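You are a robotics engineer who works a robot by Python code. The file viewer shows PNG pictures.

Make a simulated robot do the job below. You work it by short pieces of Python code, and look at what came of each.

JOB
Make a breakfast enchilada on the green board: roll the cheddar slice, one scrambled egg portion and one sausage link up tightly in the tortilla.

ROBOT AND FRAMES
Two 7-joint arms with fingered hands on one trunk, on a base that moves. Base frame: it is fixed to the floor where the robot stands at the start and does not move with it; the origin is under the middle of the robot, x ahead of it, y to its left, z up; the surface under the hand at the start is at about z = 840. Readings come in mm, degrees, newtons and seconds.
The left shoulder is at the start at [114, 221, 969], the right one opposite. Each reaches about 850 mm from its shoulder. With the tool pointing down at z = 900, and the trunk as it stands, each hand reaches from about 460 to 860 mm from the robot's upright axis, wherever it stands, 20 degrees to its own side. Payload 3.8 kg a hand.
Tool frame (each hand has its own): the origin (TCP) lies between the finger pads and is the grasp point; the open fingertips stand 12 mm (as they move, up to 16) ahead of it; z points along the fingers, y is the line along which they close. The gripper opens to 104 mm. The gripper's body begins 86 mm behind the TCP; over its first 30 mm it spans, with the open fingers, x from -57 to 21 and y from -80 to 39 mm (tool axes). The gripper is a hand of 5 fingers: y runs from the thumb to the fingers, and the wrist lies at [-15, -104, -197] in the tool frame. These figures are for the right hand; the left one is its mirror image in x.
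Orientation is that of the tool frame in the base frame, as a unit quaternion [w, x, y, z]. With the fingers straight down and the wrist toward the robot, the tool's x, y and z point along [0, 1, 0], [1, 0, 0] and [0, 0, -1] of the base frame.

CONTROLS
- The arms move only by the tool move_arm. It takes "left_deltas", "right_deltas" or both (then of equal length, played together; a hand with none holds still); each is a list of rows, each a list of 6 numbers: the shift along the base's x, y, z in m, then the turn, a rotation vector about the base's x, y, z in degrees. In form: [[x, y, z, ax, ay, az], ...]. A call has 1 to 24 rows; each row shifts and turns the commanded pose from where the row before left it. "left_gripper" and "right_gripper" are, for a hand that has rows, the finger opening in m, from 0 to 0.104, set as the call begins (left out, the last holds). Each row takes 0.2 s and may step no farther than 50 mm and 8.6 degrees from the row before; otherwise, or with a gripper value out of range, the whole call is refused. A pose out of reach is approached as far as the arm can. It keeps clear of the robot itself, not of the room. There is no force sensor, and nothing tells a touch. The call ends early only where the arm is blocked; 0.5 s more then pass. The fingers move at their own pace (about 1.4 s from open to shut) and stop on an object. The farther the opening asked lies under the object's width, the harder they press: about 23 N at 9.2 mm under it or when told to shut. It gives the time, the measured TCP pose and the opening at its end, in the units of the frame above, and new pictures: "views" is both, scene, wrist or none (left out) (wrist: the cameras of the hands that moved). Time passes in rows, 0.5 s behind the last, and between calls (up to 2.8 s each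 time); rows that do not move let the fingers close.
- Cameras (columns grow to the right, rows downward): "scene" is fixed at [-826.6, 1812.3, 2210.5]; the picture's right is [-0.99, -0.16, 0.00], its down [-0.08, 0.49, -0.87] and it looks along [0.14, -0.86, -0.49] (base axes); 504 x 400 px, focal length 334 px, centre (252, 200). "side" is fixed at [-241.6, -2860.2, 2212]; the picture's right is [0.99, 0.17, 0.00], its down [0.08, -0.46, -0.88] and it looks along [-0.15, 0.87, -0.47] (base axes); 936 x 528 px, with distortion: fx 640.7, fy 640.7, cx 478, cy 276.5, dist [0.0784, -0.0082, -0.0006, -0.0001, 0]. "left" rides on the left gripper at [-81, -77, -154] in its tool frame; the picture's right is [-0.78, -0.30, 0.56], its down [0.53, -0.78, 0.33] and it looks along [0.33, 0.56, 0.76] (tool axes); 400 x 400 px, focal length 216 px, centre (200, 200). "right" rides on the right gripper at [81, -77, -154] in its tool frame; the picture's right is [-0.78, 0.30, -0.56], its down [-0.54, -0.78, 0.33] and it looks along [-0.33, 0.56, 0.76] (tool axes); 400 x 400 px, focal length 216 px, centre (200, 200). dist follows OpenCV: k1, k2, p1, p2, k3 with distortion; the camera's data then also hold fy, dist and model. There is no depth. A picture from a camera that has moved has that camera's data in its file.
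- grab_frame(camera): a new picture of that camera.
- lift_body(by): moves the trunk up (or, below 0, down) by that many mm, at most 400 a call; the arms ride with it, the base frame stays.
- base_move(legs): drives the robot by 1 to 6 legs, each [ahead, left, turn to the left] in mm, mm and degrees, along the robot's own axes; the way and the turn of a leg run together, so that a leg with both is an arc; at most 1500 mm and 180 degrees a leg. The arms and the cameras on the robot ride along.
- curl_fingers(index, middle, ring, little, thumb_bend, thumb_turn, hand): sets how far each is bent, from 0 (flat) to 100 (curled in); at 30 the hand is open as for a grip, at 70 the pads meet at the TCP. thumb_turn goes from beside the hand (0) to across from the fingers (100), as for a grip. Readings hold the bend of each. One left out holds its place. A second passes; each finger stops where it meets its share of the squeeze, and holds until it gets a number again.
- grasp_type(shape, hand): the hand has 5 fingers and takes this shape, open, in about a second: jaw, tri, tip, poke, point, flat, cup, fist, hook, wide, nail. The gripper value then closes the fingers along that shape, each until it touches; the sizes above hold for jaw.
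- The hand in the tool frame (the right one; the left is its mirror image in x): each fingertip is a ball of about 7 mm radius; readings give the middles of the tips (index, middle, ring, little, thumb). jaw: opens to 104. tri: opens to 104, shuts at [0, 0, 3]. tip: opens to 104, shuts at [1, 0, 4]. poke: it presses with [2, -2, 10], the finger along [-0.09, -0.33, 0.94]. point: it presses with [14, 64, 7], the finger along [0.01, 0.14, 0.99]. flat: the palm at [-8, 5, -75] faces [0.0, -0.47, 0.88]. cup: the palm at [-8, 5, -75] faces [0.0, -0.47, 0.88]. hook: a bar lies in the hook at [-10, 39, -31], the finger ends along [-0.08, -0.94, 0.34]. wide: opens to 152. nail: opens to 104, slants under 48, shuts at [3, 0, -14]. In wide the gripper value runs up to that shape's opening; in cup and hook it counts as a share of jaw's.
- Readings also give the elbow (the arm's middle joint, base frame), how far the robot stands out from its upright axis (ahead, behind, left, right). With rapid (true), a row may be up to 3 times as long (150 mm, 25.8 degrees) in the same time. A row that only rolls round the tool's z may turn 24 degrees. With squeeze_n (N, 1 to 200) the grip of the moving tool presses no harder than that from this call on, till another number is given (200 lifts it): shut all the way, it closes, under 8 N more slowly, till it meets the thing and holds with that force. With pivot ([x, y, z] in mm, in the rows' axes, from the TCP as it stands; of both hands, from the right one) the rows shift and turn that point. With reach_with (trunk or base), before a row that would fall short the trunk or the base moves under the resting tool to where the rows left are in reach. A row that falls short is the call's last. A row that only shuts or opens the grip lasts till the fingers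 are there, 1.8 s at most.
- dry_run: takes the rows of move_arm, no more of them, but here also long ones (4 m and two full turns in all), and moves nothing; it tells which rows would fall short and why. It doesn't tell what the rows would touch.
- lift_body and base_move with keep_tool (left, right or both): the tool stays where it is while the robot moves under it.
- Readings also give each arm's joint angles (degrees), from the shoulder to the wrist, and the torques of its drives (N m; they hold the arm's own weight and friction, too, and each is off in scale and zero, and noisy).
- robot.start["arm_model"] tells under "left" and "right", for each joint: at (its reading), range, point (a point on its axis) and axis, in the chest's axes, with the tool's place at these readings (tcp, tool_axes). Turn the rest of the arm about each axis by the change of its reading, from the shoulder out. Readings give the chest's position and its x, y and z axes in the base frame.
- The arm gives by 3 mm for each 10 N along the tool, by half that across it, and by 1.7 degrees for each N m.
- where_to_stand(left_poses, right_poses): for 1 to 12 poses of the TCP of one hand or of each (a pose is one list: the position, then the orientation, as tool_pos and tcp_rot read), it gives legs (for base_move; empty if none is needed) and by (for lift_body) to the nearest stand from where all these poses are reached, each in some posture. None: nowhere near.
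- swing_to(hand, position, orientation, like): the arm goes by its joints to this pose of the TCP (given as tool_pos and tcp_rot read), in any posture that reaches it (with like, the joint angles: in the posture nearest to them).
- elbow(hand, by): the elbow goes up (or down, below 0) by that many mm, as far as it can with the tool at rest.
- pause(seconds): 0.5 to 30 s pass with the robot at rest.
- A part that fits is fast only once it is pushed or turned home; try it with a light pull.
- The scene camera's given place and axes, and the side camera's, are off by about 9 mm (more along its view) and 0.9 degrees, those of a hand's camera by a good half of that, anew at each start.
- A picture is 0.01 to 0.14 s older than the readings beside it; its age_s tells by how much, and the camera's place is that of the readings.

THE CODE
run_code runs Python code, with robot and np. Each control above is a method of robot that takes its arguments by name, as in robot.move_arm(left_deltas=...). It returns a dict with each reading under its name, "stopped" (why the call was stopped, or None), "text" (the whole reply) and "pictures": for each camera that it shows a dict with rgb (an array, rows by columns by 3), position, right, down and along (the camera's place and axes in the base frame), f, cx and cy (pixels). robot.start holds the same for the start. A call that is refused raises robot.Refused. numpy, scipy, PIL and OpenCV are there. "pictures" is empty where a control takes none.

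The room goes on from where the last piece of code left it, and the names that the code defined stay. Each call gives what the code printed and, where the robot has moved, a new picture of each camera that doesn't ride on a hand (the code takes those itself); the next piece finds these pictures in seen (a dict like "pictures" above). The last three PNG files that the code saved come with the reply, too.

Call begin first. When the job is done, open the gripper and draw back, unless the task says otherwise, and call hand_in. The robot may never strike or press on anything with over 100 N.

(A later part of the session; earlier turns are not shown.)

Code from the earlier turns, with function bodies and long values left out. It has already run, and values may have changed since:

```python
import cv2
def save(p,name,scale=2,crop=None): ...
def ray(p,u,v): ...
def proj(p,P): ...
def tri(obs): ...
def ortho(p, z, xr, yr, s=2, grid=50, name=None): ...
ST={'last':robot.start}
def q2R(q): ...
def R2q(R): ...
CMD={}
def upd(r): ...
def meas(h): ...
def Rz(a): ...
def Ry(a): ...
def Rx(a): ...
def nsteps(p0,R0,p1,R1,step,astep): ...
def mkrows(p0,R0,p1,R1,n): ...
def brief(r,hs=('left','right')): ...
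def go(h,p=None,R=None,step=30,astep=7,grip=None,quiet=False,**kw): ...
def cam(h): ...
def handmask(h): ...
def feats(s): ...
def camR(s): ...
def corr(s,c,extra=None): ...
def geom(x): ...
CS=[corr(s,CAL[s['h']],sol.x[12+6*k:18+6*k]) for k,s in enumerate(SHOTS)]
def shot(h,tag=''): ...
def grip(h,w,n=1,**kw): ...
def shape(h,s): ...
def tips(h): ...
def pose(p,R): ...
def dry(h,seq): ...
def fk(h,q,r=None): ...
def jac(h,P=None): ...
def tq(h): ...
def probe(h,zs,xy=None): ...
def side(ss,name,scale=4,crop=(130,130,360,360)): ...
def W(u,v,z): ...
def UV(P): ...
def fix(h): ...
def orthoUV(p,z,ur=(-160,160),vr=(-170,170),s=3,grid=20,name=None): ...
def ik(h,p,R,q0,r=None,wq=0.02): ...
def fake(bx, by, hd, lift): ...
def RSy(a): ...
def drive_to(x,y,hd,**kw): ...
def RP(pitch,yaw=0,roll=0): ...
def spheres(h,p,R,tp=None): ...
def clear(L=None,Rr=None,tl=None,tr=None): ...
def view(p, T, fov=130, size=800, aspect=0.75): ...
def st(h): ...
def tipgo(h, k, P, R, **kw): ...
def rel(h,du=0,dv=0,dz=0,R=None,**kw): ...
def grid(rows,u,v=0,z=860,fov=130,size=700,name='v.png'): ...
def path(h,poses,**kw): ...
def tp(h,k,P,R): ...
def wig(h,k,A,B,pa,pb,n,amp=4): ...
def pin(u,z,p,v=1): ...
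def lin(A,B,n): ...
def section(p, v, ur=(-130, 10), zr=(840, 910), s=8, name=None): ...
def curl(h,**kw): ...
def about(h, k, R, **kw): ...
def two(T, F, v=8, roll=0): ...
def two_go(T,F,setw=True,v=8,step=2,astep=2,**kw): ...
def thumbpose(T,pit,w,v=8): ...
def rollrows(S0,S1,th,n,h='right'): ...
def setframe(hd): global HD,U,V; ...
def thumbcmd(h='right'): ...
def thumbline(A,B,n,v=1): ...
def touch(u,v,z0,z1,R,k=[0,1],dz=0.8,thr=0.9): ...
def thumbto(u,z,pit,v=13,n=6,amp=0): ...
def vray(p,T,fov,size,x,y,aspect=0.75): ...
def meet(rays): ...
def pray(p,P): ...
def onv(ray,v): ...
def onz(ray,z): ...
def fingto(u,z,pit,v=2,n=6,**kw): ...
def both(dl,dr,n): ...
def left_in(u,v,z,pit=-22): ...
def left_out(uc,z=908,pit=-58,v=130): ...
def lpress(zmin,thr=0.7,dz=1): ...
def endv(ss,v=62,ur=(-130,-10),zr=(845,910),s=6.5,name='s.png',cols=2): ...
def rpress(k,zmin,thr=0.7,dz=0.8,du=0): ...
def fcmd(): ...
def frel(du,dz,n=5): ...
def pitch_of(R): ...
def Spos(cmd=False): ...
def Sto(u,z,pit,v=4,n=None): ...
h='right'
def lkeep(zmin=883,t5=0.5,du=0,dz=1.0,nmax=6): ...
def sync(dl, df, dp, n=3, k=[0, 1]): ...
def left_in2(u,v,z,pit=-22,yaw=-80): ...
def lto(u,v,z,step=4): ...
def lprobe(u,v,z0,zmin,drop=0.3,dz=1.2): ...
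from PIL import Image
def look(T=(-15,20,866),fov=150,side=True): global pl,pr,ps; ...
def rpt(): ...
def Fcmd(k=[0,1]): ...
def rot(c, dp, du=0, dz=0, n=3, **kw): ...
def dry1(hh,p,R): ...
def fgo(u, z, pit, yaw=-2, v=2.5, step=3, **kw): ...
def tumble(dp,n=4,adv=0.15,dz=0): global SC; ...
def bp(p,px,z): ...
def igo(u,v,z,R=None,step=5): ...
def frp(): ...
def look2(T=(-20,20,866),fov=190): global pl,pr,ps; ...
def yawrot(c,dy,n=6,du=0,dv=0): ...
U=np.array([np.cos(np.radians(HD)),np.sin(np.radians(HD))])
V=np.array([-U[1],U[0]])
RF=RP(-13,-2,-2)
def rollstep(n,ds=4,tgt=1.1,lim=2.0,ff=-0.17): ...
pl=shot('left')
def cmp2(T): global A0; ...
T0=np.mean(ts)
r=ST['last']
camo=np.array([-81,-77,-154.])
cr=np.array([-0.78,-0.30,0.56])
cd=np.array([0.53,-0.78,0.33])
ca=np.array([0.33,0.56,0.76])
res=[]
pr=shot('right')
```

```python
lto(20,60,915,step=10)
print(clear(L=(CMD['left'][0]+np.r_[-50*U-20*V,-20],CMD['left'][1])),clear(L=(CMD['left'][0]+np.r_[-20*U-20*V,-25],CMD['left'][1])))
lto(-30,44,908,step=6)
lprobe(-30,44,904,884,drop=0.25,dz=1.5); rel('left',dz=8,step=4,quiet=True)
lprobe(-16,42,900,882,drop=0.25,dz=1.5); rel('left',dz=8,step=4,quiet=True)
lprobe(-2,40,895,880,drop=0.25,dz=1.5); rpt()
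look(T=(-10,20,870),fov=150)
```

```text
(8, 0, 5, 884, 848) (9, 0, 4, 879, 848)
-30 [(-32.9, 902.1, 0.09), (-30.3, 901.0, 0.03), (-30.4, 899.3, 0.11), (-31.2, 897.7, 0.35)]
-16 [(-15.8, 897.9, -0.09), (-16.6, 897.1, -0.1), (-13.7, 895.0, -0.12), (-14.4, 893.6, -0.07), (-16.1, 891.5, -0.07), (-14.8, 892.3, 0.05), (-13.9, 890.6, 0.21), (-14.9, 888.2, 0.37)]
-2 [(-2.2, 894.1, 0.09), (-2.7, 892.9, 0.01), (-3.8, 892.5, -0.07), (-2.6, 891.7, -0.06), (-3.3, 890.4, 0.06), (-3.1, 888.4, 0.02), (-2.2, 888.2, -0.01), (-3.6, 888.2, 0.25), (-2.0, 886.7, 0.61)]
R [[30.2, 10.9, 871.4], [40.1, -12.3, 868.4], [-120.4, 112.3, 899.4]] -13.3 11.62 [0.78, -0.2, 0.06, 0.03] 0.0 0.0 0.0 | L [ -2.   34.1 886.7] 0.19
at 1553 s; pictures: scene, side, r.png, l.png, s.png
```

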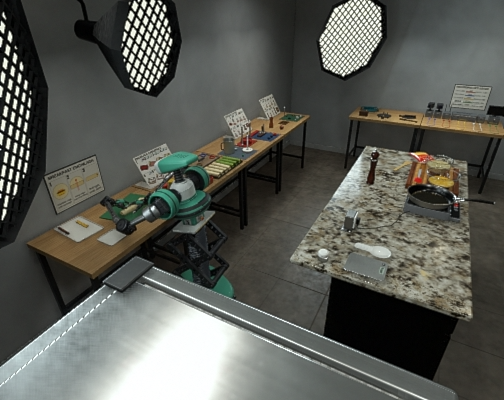

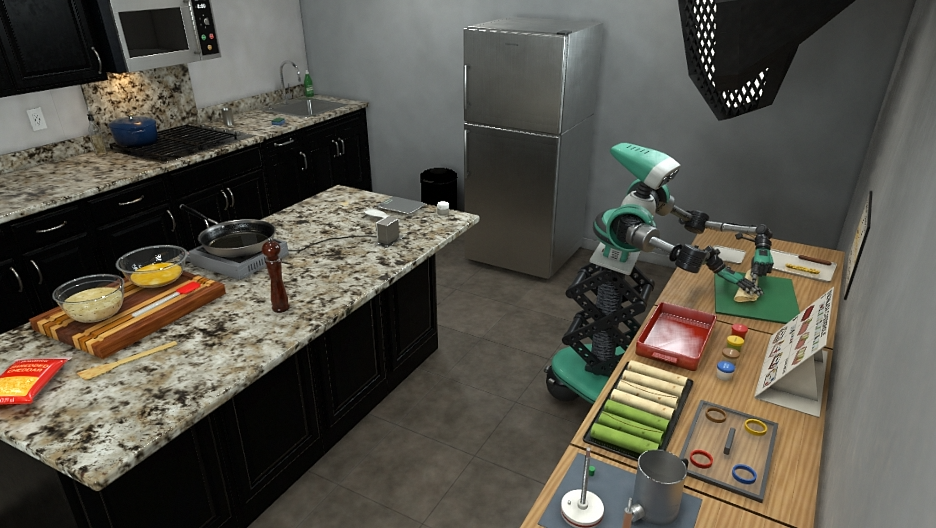

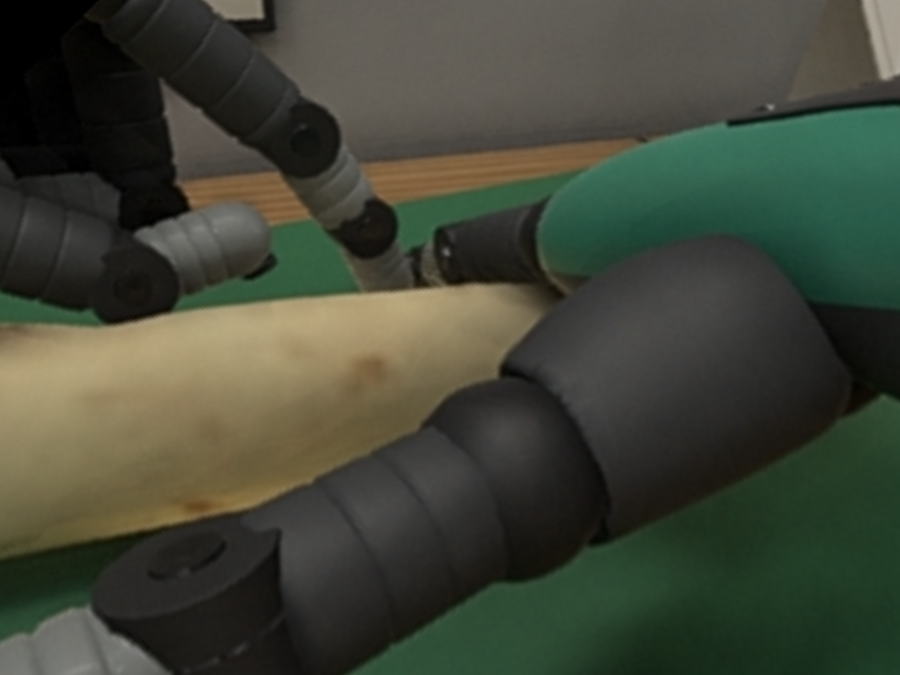

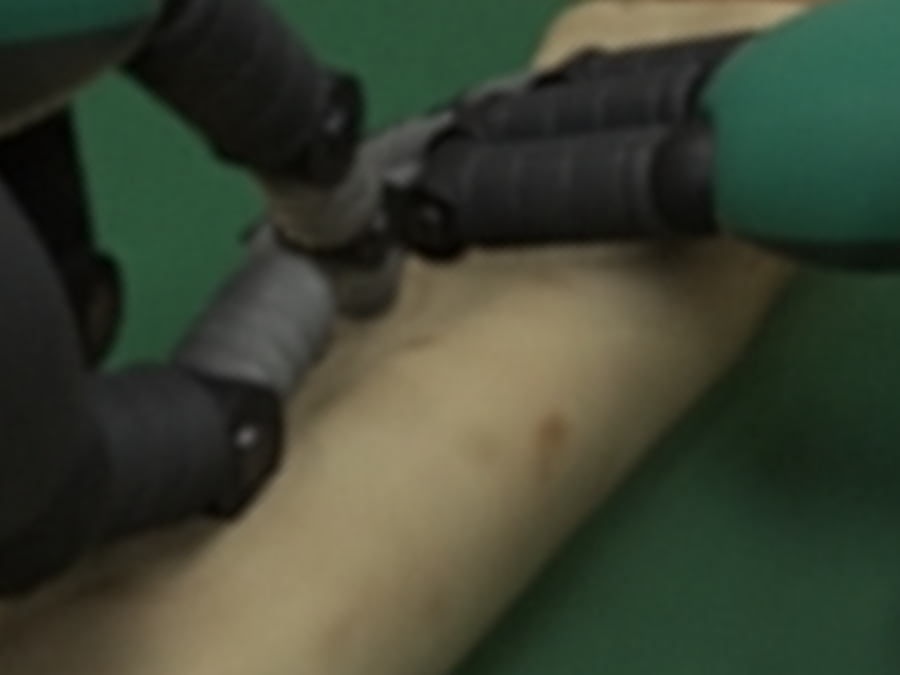

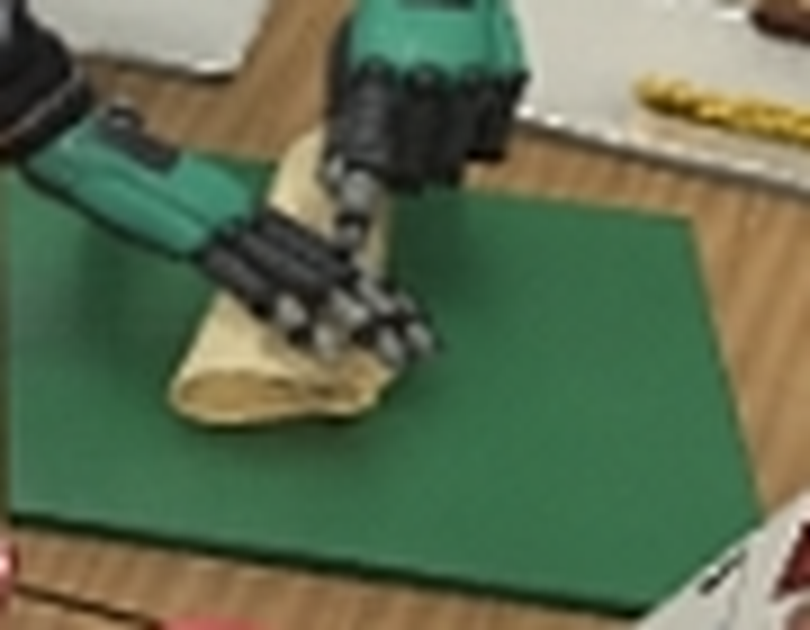

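```python
print(len(CS))
for i,d in enumerate(CS[:70]):
    print(i,d['h'],d['tag'],np.round(d['position']).tolist(),np.round(d['along'],2).tolist())
ims=[cv2.resize(d['rgb'],(200,200),interpolation=cv2.INTER_AREA).copy() for d in CS[:48]]
for i,im in enumerate(ims): cv2.putText(im,str(i),(3,16),0,0.6,(255,0,0),2)
Image.fromarray(np.vstack([np.hstack(ims[i*8:i*8+8]) for i in range(6)])).save('a.png')
```

```text
677
0 right  [296.0, -278.0, 1243.0] [0.92, 0.06, -0.39]
1 left  [457.0, 9.0, 1251.0] [0.56, 0.33, -0.76]
2 right  [417.0, -257.0, 1203.0] [0.55, -0.33, -0.77]
3 right  [408.0, -291.0, 1134.0] [0.64, -0.07, -0.77]
4 right  [526.0, -231.0, 1147.0] [0.23, -0.47, -0.85]
5 right  [435.0, -258.0, 1126.0] [0.55, -0.52, -0.65]
6 right  [513.0, -272.0, 1207.0] [0.34, -0.03, -0.94]
7 right  [396.0, -319.0, 1204.0] [0.55, -0.33, -0.76]
8 left  [462.0, 84.0, 1181.0] [0.56, 0.33, -0.76]
9 left  [419.0, 116.0, 1121.0] [0.64, 0.12, -0.76]
10 left  [537.0, 78.0, 1127.0] [0.2, 0.43, -0.88]
11 left  [583.0, 108.0, 1131.0] [0.63, 0.18, -0.76]
12 left  [552.0, 14.0, 1123.0] [0.74, 0.17, -0.65]
13 left  [470.0, -60.0, 1189.0] [0.54, -0.17, -0.82]
14 left  [361.0, 63.0, 1043.0] [0.63, 0.14, -0.76]
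15 left  [362.0, 61.0, 1011.0] [0.63, 0.14, -0.76]
16 left  [362.0, 62.0, 1009.0] [0.64, 0.13, -0.76]
17 left  [361.0, 64.0, 1007.0] [0.64, 0.14, -0.76]
18 left  [364.0, 62.0, 1025.0] [0.63, 0.14, -0.76]
19 left  [350.0, 72.0, 1008.0] [0.66, 0.1, -0.75]
20 left  [350.0, 71.0, 1007.0] [0.66, 0.1, -0.75]
21 left  [353.0, 73.0, 1023.0] [0.66, 0.09, -0.75]
22 left  [360.0, 67.0, 1005.0] [0.66, 0.1, -0.75]
23 left  [361.0, 67.0, 1006.0] [0.65, 0.1, -0.75]
24 left  [361.0, 66.0, 1007.0] [0.65, 0.1, -0.75]
25 left  [362.0, 66.0, 1007.0] [0.65, 0.1, -0.75]
26 left  [361.0, 66.0, 1007.0] [0.65, 0.1, -0.75]
27 left  [361.0, 66.0, 1007.0] [0.65, 0.1, -0.75]
28 left  [361.0, 66.0, 1007.0] [0.65, 0.1, -0.75]
29 left  [362.0, 67.0, 1031.0] [0.65, 0.1, -0.75]
30 left  [387.0, -348.0, 1068.0] [0.59, 0.26, -0.76]
31 left  [388.0, -348.0, 1032.0] [0.59, 0.26, -0.76]
32 right  [433.0, -436.0, 1239.0] [0.55, -0.33, -0.76]
33 right  [309.0, -420.0, 1276.0] [0.64, -0.13, -0.76]
34 left  [389.0, -346.0, 1016.0] [0.59, 0.27, -0.76]
35 left  [389.0, -346.0, 1015.0] [0.59, 0.27, -0.76]
36 left  [387.0, -346.0, 1017.0] [0.59, 0.27, -0.76]
37 left  [390.0, -347.0, 1080.0] [0.58, 0.27, -0.77]
38 left  [547.0, 91.0, 1099.0] [0.62, 0.16, -0.77]
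39 left  [581.0, 59.0, 1053.0] [0.63, 0.16, -0.76]
40 left  [578.0, 56.0, 1009.0] [0.63, 0.16, -0.76]
41 left  [578.0, 56.0, 1009.0] [0.63, 0.16, -0.76]
42 left  [578.0, 56.0, 1038.0] [0.63, 0.16, -0.76]
43 left  [371.0, -348.0, 1029.0] [0.59, 0.26, -0.76]
44 left  [390.0, -295.0, 1112.0] [0.59, 0.26, -0.76]
45 left  [713.0, 194.0, 1075.0] [0.29, -0.7, -0.65]
46 left  [739.0, 187.0, 998.0] [0.33, -0.71, -0.62]
47 left  [739.0, 185.0, 977.0] [0.33, -0.71, -0.62]
48 left  [739.0, 186.0, 977.0] [0.33, -0.72, -0.62]
49 left  [736.0, 187.0, 1000.0] [0.33, -0.71, -0.62]
50 left  [626.0, 158.0, 1021.0] [0.46, -0.64, -0.62]
51 left  [489.0, -76.0, 1022.0] [0.76, -0.2, -0.61]
52 left  [401.0, -385.0, 1018.0] [0.65, 0.44, -0.62]
53 left  [397.0, -391.0, 987.0] [0.65, 0.45, -0.61]
54 left  [398.0, -391.0, 986.0] [0.65, 0.45, -0.61]
55 left  [396.0, -392.0, 1021.0] [0.65, 0.45, -0.61]
56 right  [-108.0, -449.0, 1301.0] [0.08, -0.47, -0.88]
57 right  [-256.0, -412.0, 1258.0] [0.32, -0.31, -0.89]
58 left  [486.0, 39.0, 1014.0] [0.23, -0.9, -0.38]
59 left  [487.0, 40.0, 1015.0] [0.22, -0.9, -0.38]
60 right  [403.0, -173.0, 1051.0] [0.5, -0.39, -0.77]
61 left  [486.0, 39.0, 1016.0] [0.23, -0.9, -0.38]
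62 right  [403.0, -177.0, 1027.0] [0.51, -0.4, -0.76]
63 left  [486.0, 39.0, 1016.0] [0.23, -0.9, -0.38]
64 right  [333.0, -170.0, 1034.0] [0.39, -0.38, -0.84]
65 right  [313.0, -167.0, 1033.0] [0.39, -0.38, -0.84]
66 left  [486.0, 39.0, 1016.0] [0.23, -0.9, -0.38]
67 right  [286.0, -164.0, 1033.0] [0.39, -0.38, -0.84]
68 left  [486.0, 39.0, 1016.0] [0.23, -0.9, -0.38]
69 right  [286.0, -165.0, 1039.0] [0.39, -0.38, -0.84]
at 1553 s; pictures: a.png
```

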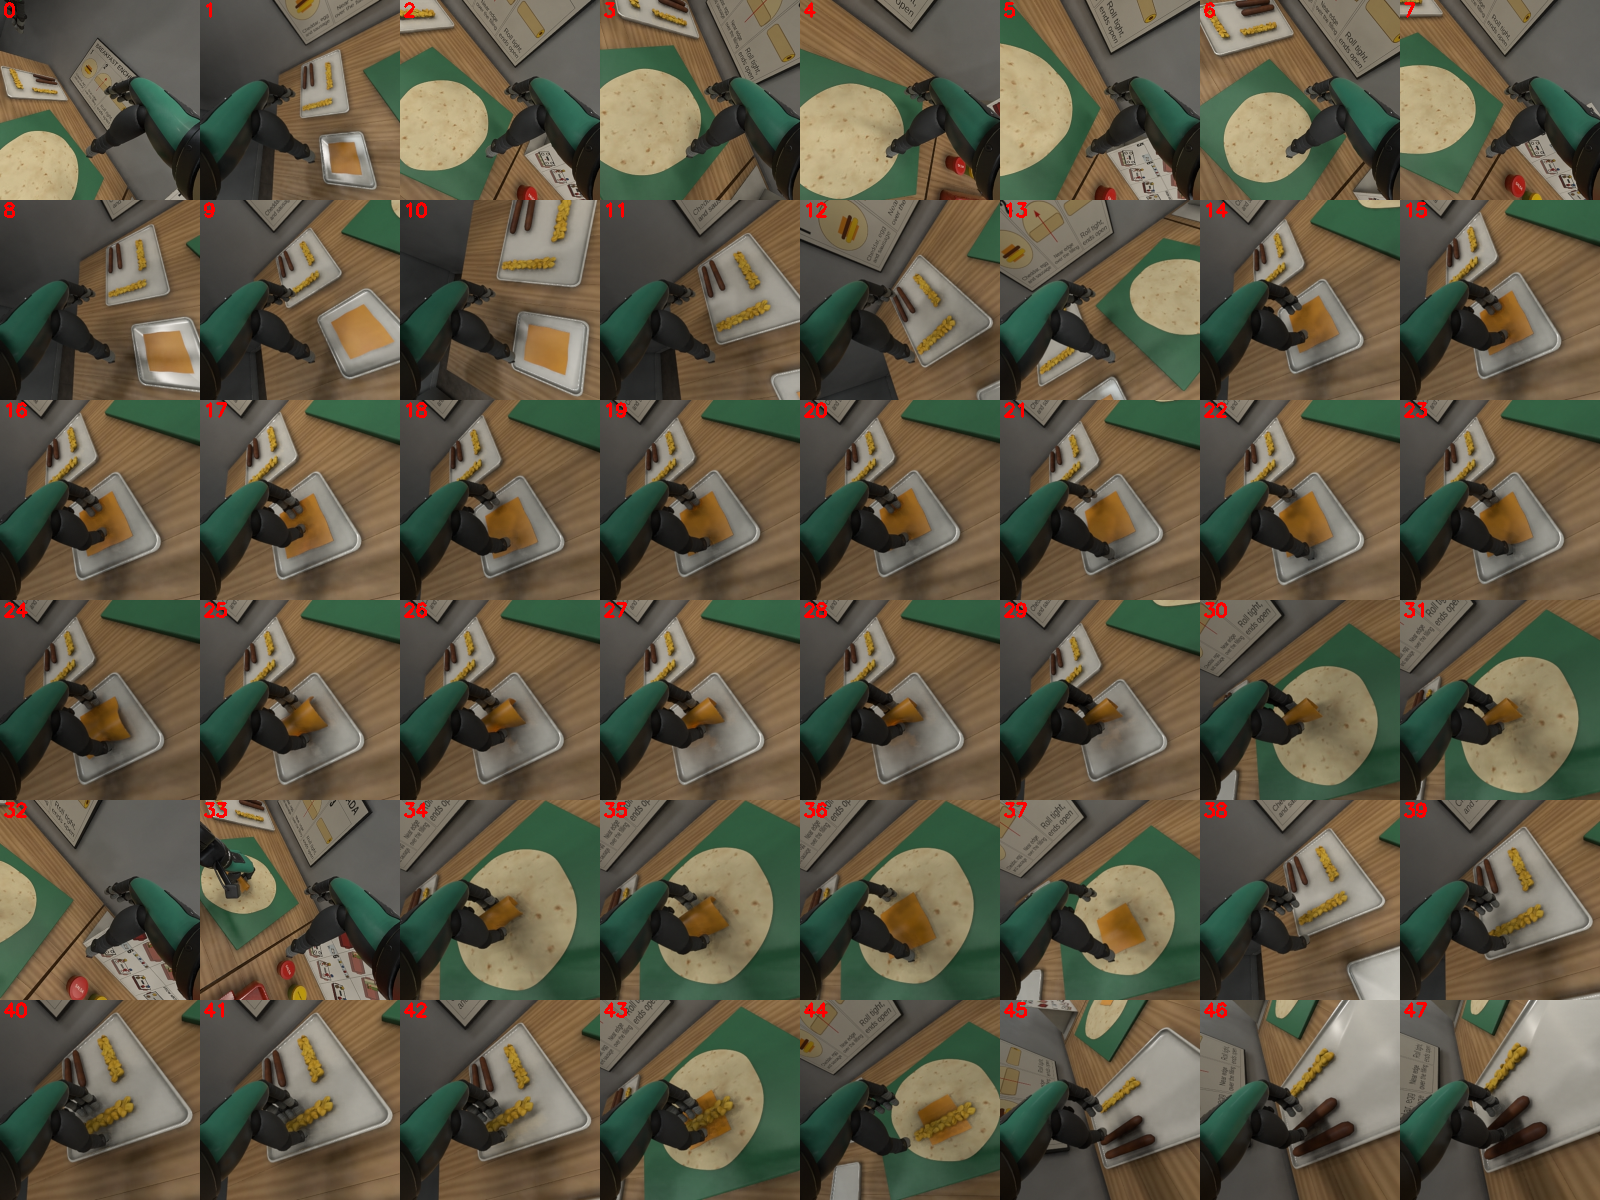

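```python
def orthoXY(p,z,xr,yr,s=4,grid=20):
    H=int((xr[1]-xr[0])*s);Wd=int((yr[1]-yr[0])*s)
    xx,yy=np.meshgrid(xr[1]-(np.arange(H)+.5)/s,yr[1]-(np.arange(Wd)+.5)/s,indexing='ij')
    uv=proj(p,np.stack([xx,yy,np.full(xx.shape,z)],-1)).astype(np.float32)-0.5
    im=cv2.remap(p['rgb'],uv[...,0],uv[...,1],cv2.INTER_CUBIC).copy(); ov=im.copy()
    for x in range(int(np.ceil(xr[0]/grid)*grid),int(xr[1])+1,grid): cv2.line(ov,(0,int((xr[1]-x)*s)),(Wd,int((xr[1]-x)*s)),(0,255,255),1)
    for y in range(int(np.ceil(yr[0]/grid)*grid),int(yr[1])+1,grid): cv2.line(ov,(int((yr[1]-y)*s),0),(int((yr[1]-y)*s),H),(0,255,255),1)
    return cv2.addWeighted(im,0.75,ov,0.25,0)
Image.fromarray(orthoXY(CS[11],853,(620,880),(-60,200),s=3.5)).save('a.png')
Image.fromarray(np.hstack([cv2.resize(CS[i]['rgb'],(800,800),interpolation=cv2.INTER_CUBIC) for i in (40,47)])).save('l.png')
Image.fromarray(np.hstack([cv2.resize(CS[i]['rgb'],(800,800),interpolation=cv2.INTER_CUBIC) for i in (55,58)])).save('r.png')
```

```text
at 1553 s; pictures: a.png, l.png, r.png
```

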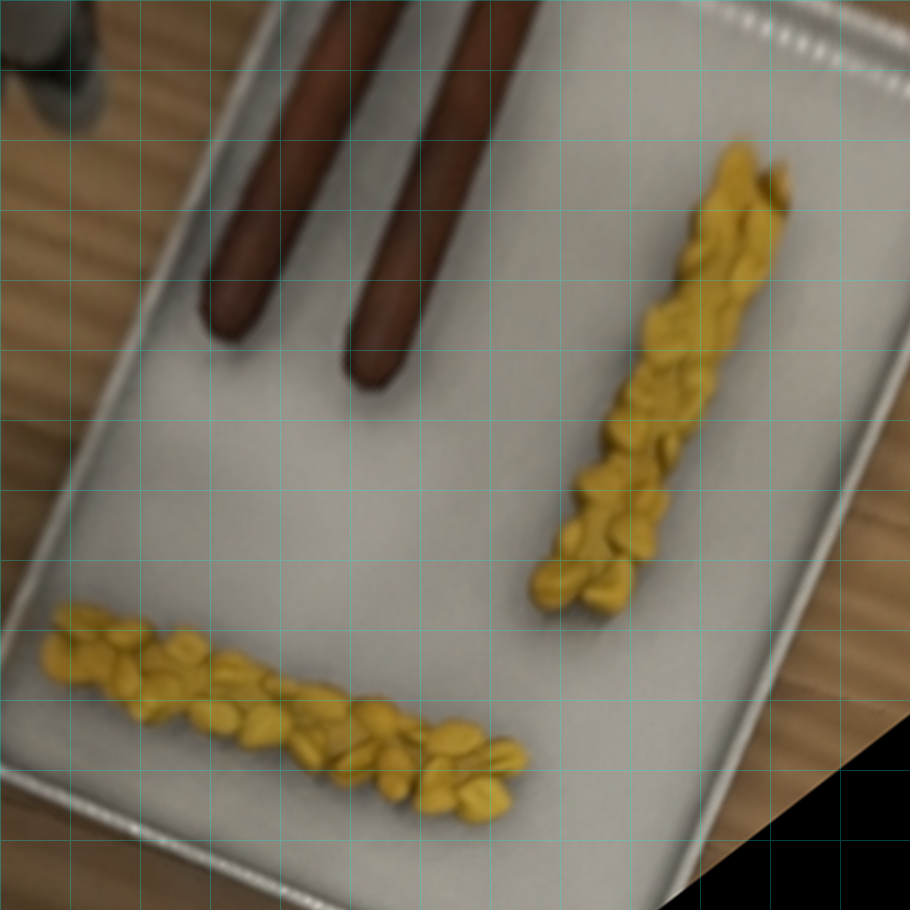

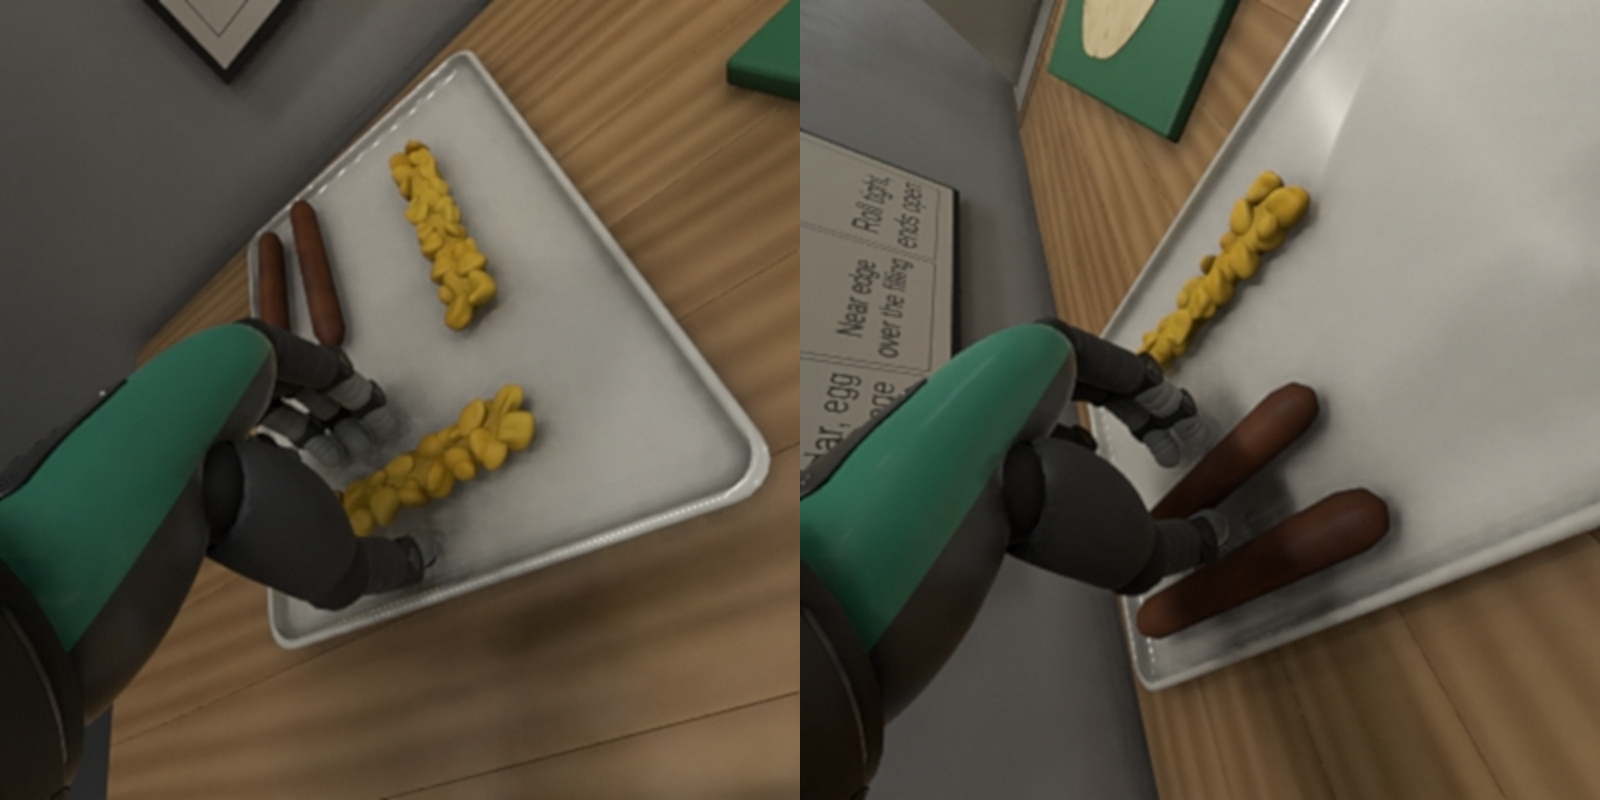

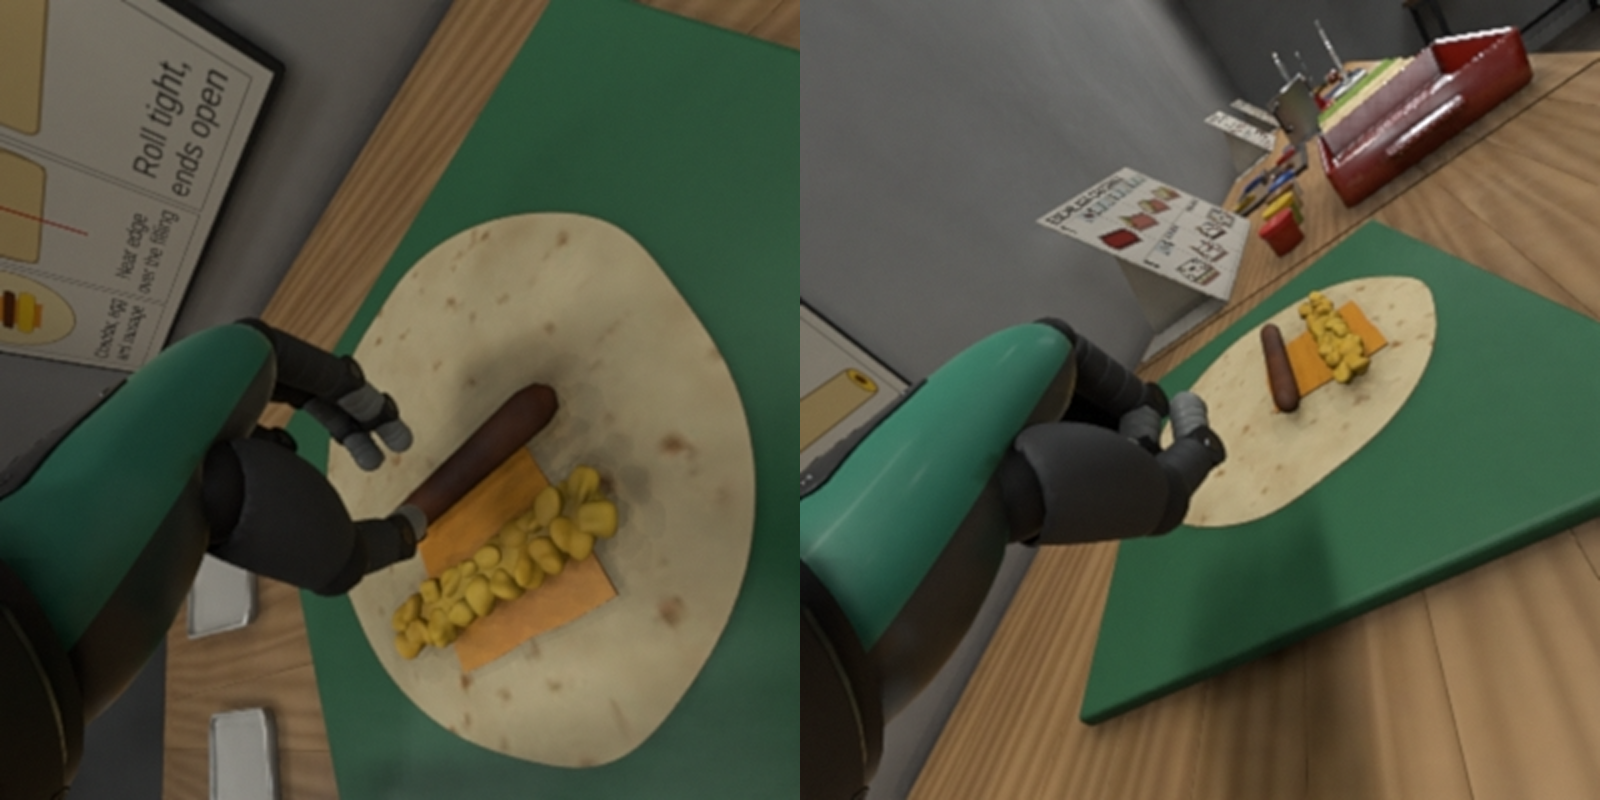

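```python
rel('left',dz=-1,step=2,quiet=True)
rel(h,dz=6,step=2,quiet=True); rpt()
rel(h,dz=22,step=3,quiet=True); rpt()
rel(h,du=-30,dz=12,step=5,quiet=True); rpt()
look(T=(-12,20,872),fov=150)
```

```text
R [[28.7, 12.2, 875.2], [39.3, -11.2, 871.5], [-120.8, 113.5, 904.2]] -12.9 13.88 [1.07, -0.9, -0.29, 0.03] 0.0 0.0 0.0 | L [ -2.6  35.4 886.5] -0.28
R [[28.9, 9.6, 899.1], [39.5, -13.7, 895.5], [-120.7, 110.8, 928.1]] -12.9 13.79 [0.47, -0.85, -0.3, 0.0] 0.0 0.0 0.0 | L [ -1.6  35.8 886.4] -0.32
R [[-1.4, 10.1, 909.4], [9.2, -13.3, 905.7], [-150.9, 111.4, 938.4]] -12.9 13.15 [0.65, -0.92, -0.37, 0.04] 0.0 0.0 0.0 | L [ -2.5  35.9 886.7] -0.39
at 1559 s; pictures: scene, side, r.png, l.png, s.png
```

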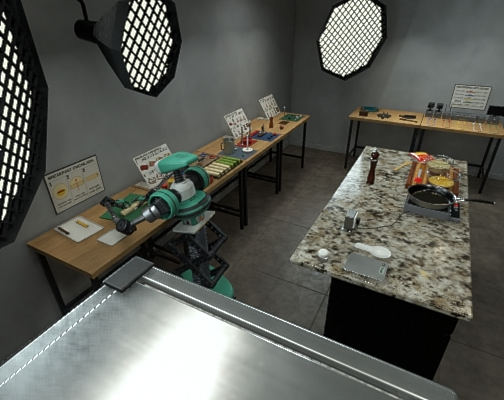

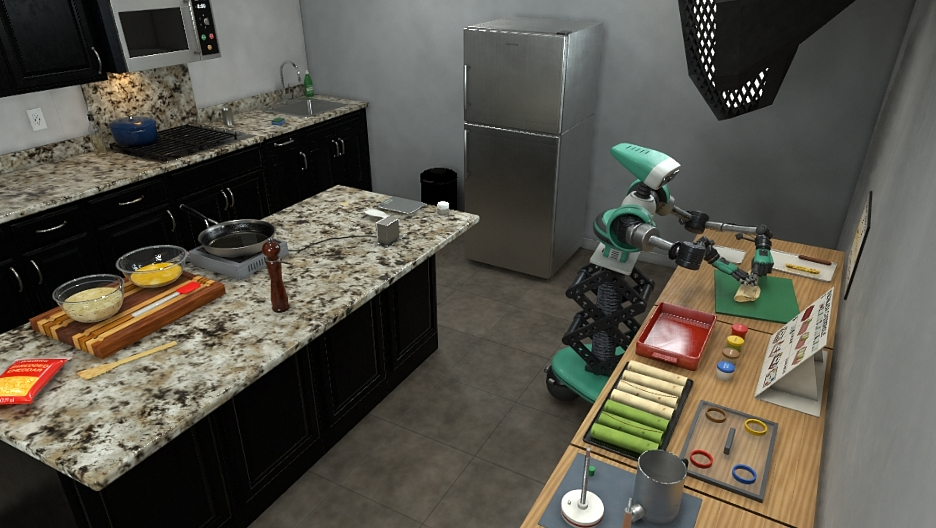

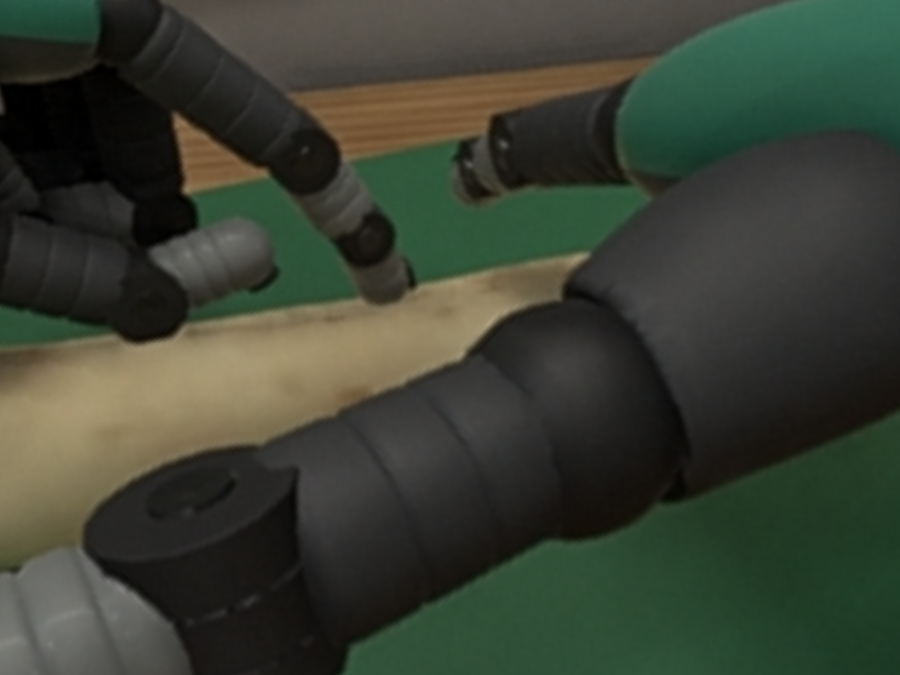

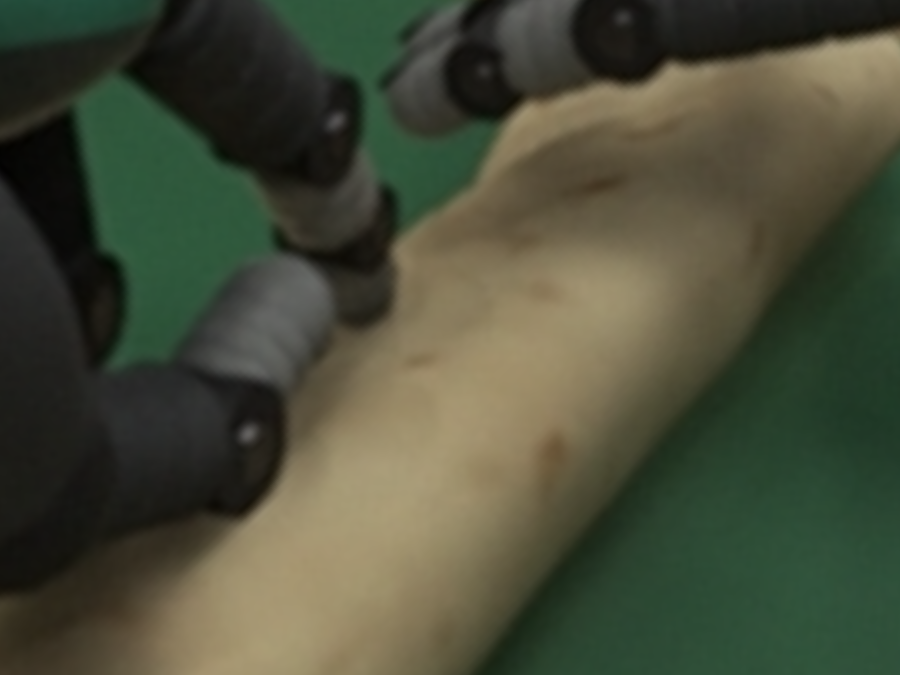

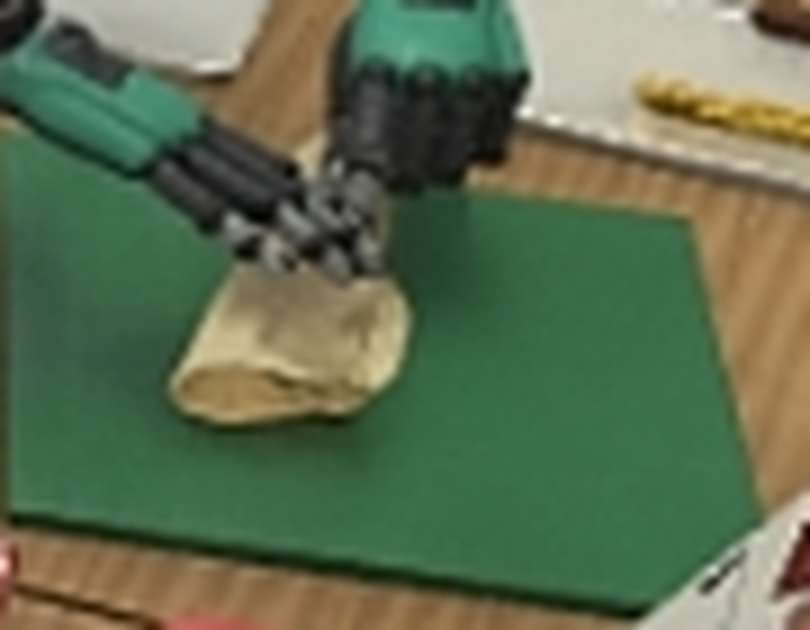

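```python
def rprobe(zmin,tgt=0.8,dz=1.2,n=25,newT0=True):
    global T0
    if newT0:
        ts=[]
        for i in range(2):
            rel(h,dz=-0.7,step=2,quiet=True); ts.append(ST['last']['right_joint torques'][4])
        T0=np.mean(ts)
    for i in range(n):
        rel(h,dz=-dz,step=2,quiet=True); q=ST['last']['right_joint torques']; P=UV(tips(h))[0]
        print(np.round(P,1),round(Fcmd(0)[2],1),round(q[4]-T0,2),q[5:],'L',np.round(UV(tips('left'))[0],1),ST['last']['left_joint torques'][4])
        if q[4]-T0>tgt or P[2]<zmin: break
igo(-29,12,906,RF); rprobe(886,0.9)
look(T=(-12,20,872),fov=150)
```

```text
[-28.3  11.4 903.7] 904.8 -0.03 [-0.38, 0.03] L [ -2.9  35.1 886.8] -0.32
[-28.1  12.6 903.1] 903.6 -0.02 [-0.33, 0.01] L [ -2.9  35.1 886.8] -0.32
[-28.1  11.9 901.3] 902.4 -0.02 [-0.37, 0.07] L [ -2.8  35.1 886.8] -0.32
[-29.1  11.5 899.8] 901.2 -0.01 [-0.32, 0.02] L [ -2.9  35.  886.8] -0.35
[-29.2  12.2 898.2] 900.0 -0.01 [-0.37, 0.04] L [ -2.9  35.  886.7] -0.32
[-29.3  12.3 898.2] 898.8 0.05 [-0.41, 0.02] L [ -2.9  35.  886.8] -0.34
[-28.6  13.3 897.7] 897.6 0.04 [-0.37, 0.04] L [ -2.8  35.1 886.8] -0.3
[-28.2  13.  895.9] 896.2 0.13 [-0.45, 0.06] L [ -2.9  35.1 886.8] -0.32
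[-27.9  13.5 896.4] 896.3 0.28 [-0.38, 0.05] L [ -3.   35.1 886.7] -0.33
[-29.2  12.5 896.7] 895.1 0.49 [-0.21, 0.01] L [ -3.   35.1 886.9] -0.3
[-28.6  13.  895.4] 894.1 0.51 [-0.24, 0.03] L [ -3.1  35.1 886.7] -0.29
[-29.2  12.3 895.1] 893.7 0.76 [-0.2, 0.0] L [ -3.1  35.2 886.7] -0.3
[-27.7  11.9 895.4] 892.5 0.97 [-0.2, 0.05] L [ -3.1  36.  886.5] -0.25
at 1568 s; pictures: scene, side, r.png, l.png, s.png
```

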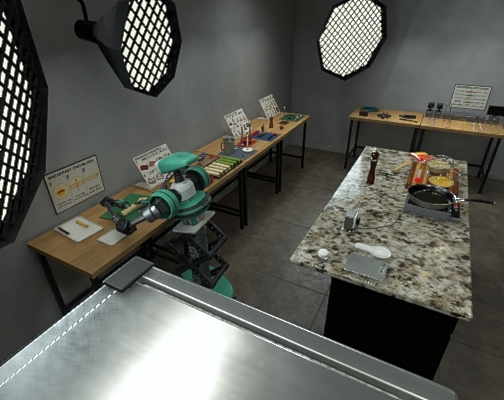

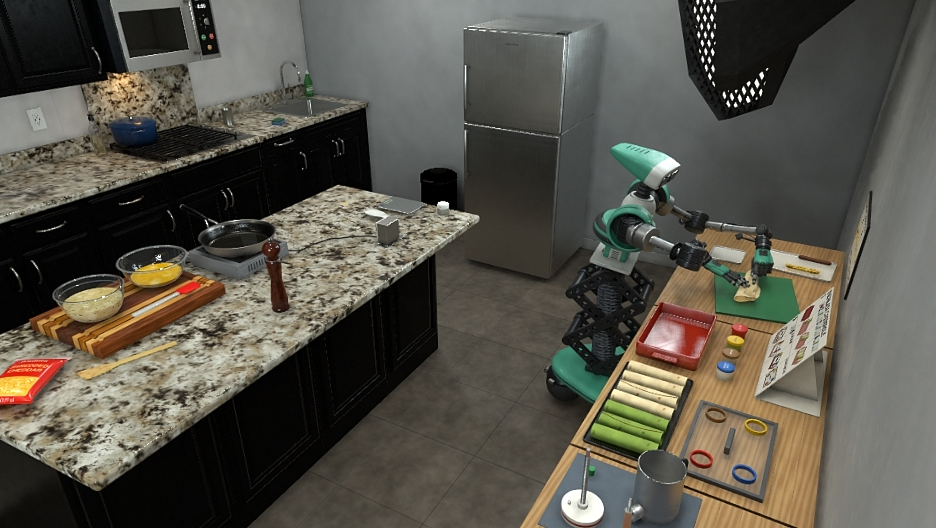

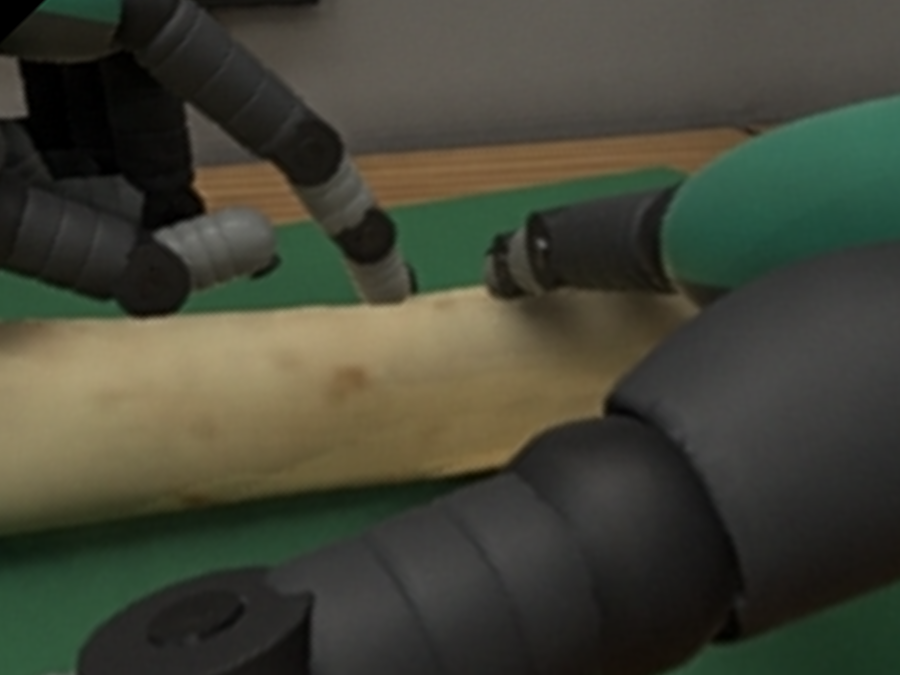

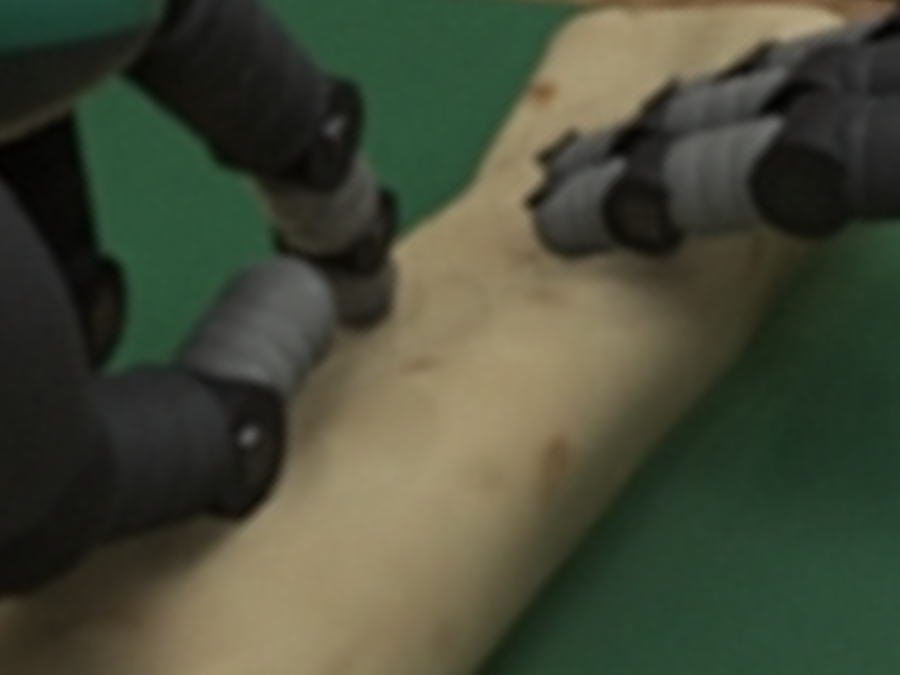

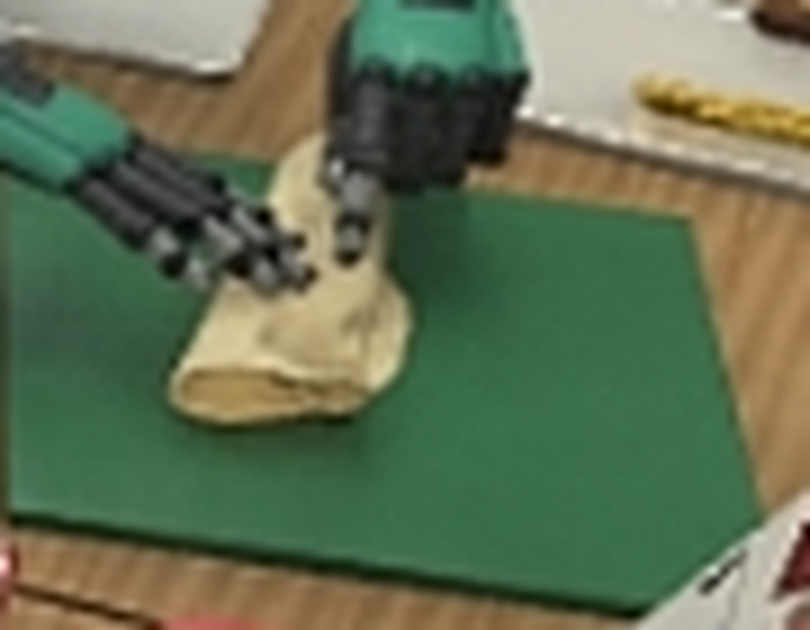

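```python
rel(h,dz=12,step=3,quiet=True); rpt()
RF2=RP(-27,-2,-2)
P=tp(h,0,W(8,12,892),RF2); print(dry1(h,*P)); print(clear(Rr=P))
t=np.array(ST['last']['right_fingertips']); print(np.round(UV(P[0]+P[1].apply(t)),1), UV(P[0]+P[1].apply([-15,-104,-197])),UV(P[0]+P[1].apply([81,-77,-154])))
P=tp(h,0,W(70,12,875),RF2); print(dry1(h,*P)); print(np.round(UV(P[0]+P[1].apply(t)),1))
```

```text
R [[-29.5, 11.0, 901.2], [-19.3, -10.6, 899.3], [-178.7, 113.0, 930.9]] -12.9 12.53 [0.86, -0.84, -0.28, -0.02] 0.0 0.0 0.0 | L [ -2.5  36.2 886.6] -0.18
every row is in reach right fingertips at the last pose, as now bent (base frame): [[517.0, -268.0, 892.0], [520.0, -293.0, 892.0], [504.0, -310.0, 894.0], [472.0, -322.0, 894.0], [405.0, -124.0, 883.0]]
(7, 0, 0, 872, 836)
[[   8.    12.   892. ]
 [  18.3   -9.7  892.8]
 [   8.2  -31.7  894.7]
 [ -18.8  -53.7  894.2]
 [-143.4  114.7  883.7]] [-2.49333323e+02  1.20586610e-01  9.56046706e+02] [-200.97694768   92.9303517   927.02932363]
every row is in reach right fingertips at the last pose, as now bent (base frame): [[576.0, -287.0, 875.0], [579.0, -312.0, 875.0], [563.0, -329.0, 876.0], [531.0, -341.0, 876.0], [464.0, -143.0, 866.0]]
[[ 70.   12.  875. ]
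 [ 80.3  -9.7 875.8]
 [ 70.2 -31.7 877.7]
 [ 43.2 -53.7 877.2]
 [-81.4 114.7 866.7]]
at 1569 s; pictures: scene, side
```

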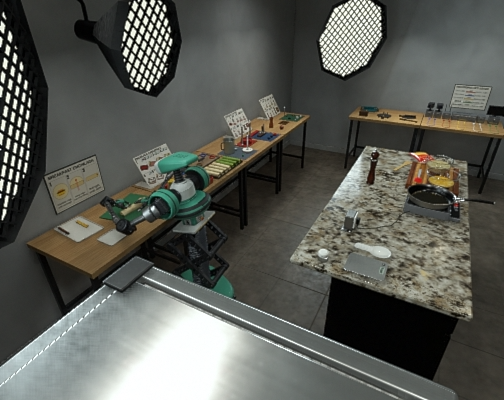

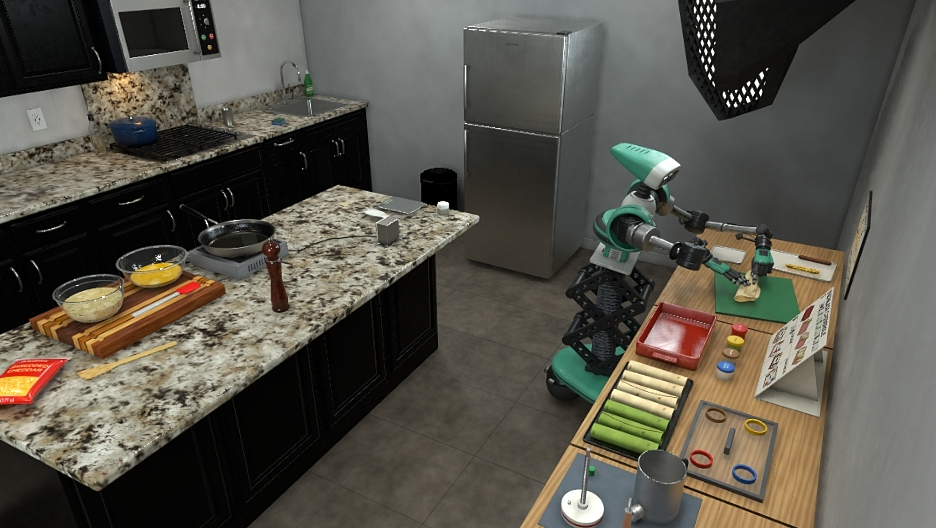

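```python
RF2=RP(-25,-2,-2)
igo(-29,11,906,RF2); igo(3,11,902,RF2); rpt()
rprobe(883,0.85)
look(T=(-12,20,872),fov=150)
```

```text
R [[4.0, 10.4, 899.4], [14.3, -11.3, 899.8], [-147.7, 113.0, 897.3]] -24.8 13.28 [1.3, -0.91, -0.53, -0.02] 0.0 0.0 0.0 | L [ -1.9  37.1 887. ] -0.2
[  4.3  11.  896.8] 898.3 0.14 [-0.63, 0.0] L [ -2.5  38.  888.1] -0.25
[  4.6  10.2 895.3] 897.1 0.02 [-0.48, 0.08] L [ -2.1  36.4 887.5] -0.13
[  4.8  11.1 893.6] 895.9 0.11 [-0.61, 0.04] L [ -2.1  36.5 887.7] -0.13
[  3.7  11.7 894.3] 894.7 0.11 [-0.45, -0.03] L [ -2.1  36.4 887.7] -0.18
[  3.5  11.8 891.6] 893.5 0.16 [-0.55, 0.03] L [ -2.2  35.9 889.2] -0.13
[  2.9  11.4 891.6] 892.3 0.16 [-0.46, 0.1] L [ -1.4  36.3 888.4] -0.17
[  3.9  12.  889.8] 891.1 0.26 [-0.28, 0.12] L [ -2.8  36.9 888. ] -0.09
[  2.9  11.1 889.9] 889.9 0.45 [-0.17, 0.04] L [ -2.7  37.  888. ] -0.16
[  2.1  11.1 889.1] 888.7 0.45 [-0.11, 0.1] L [ -2.   36.9 887.9] 0.03
[  3.4  10.  887.1] 887.5 0.56 [-0.05, 0.1] L [ -2.   37.  888.2] -0.07
[  4.9  10.8 889.9] 888.0 0.87 [0.04, 0.15] L [ -2.2  36.7 887.7] -0.11
at 1581 s; pictures: scene, side, r.png, l.png, s.png
```

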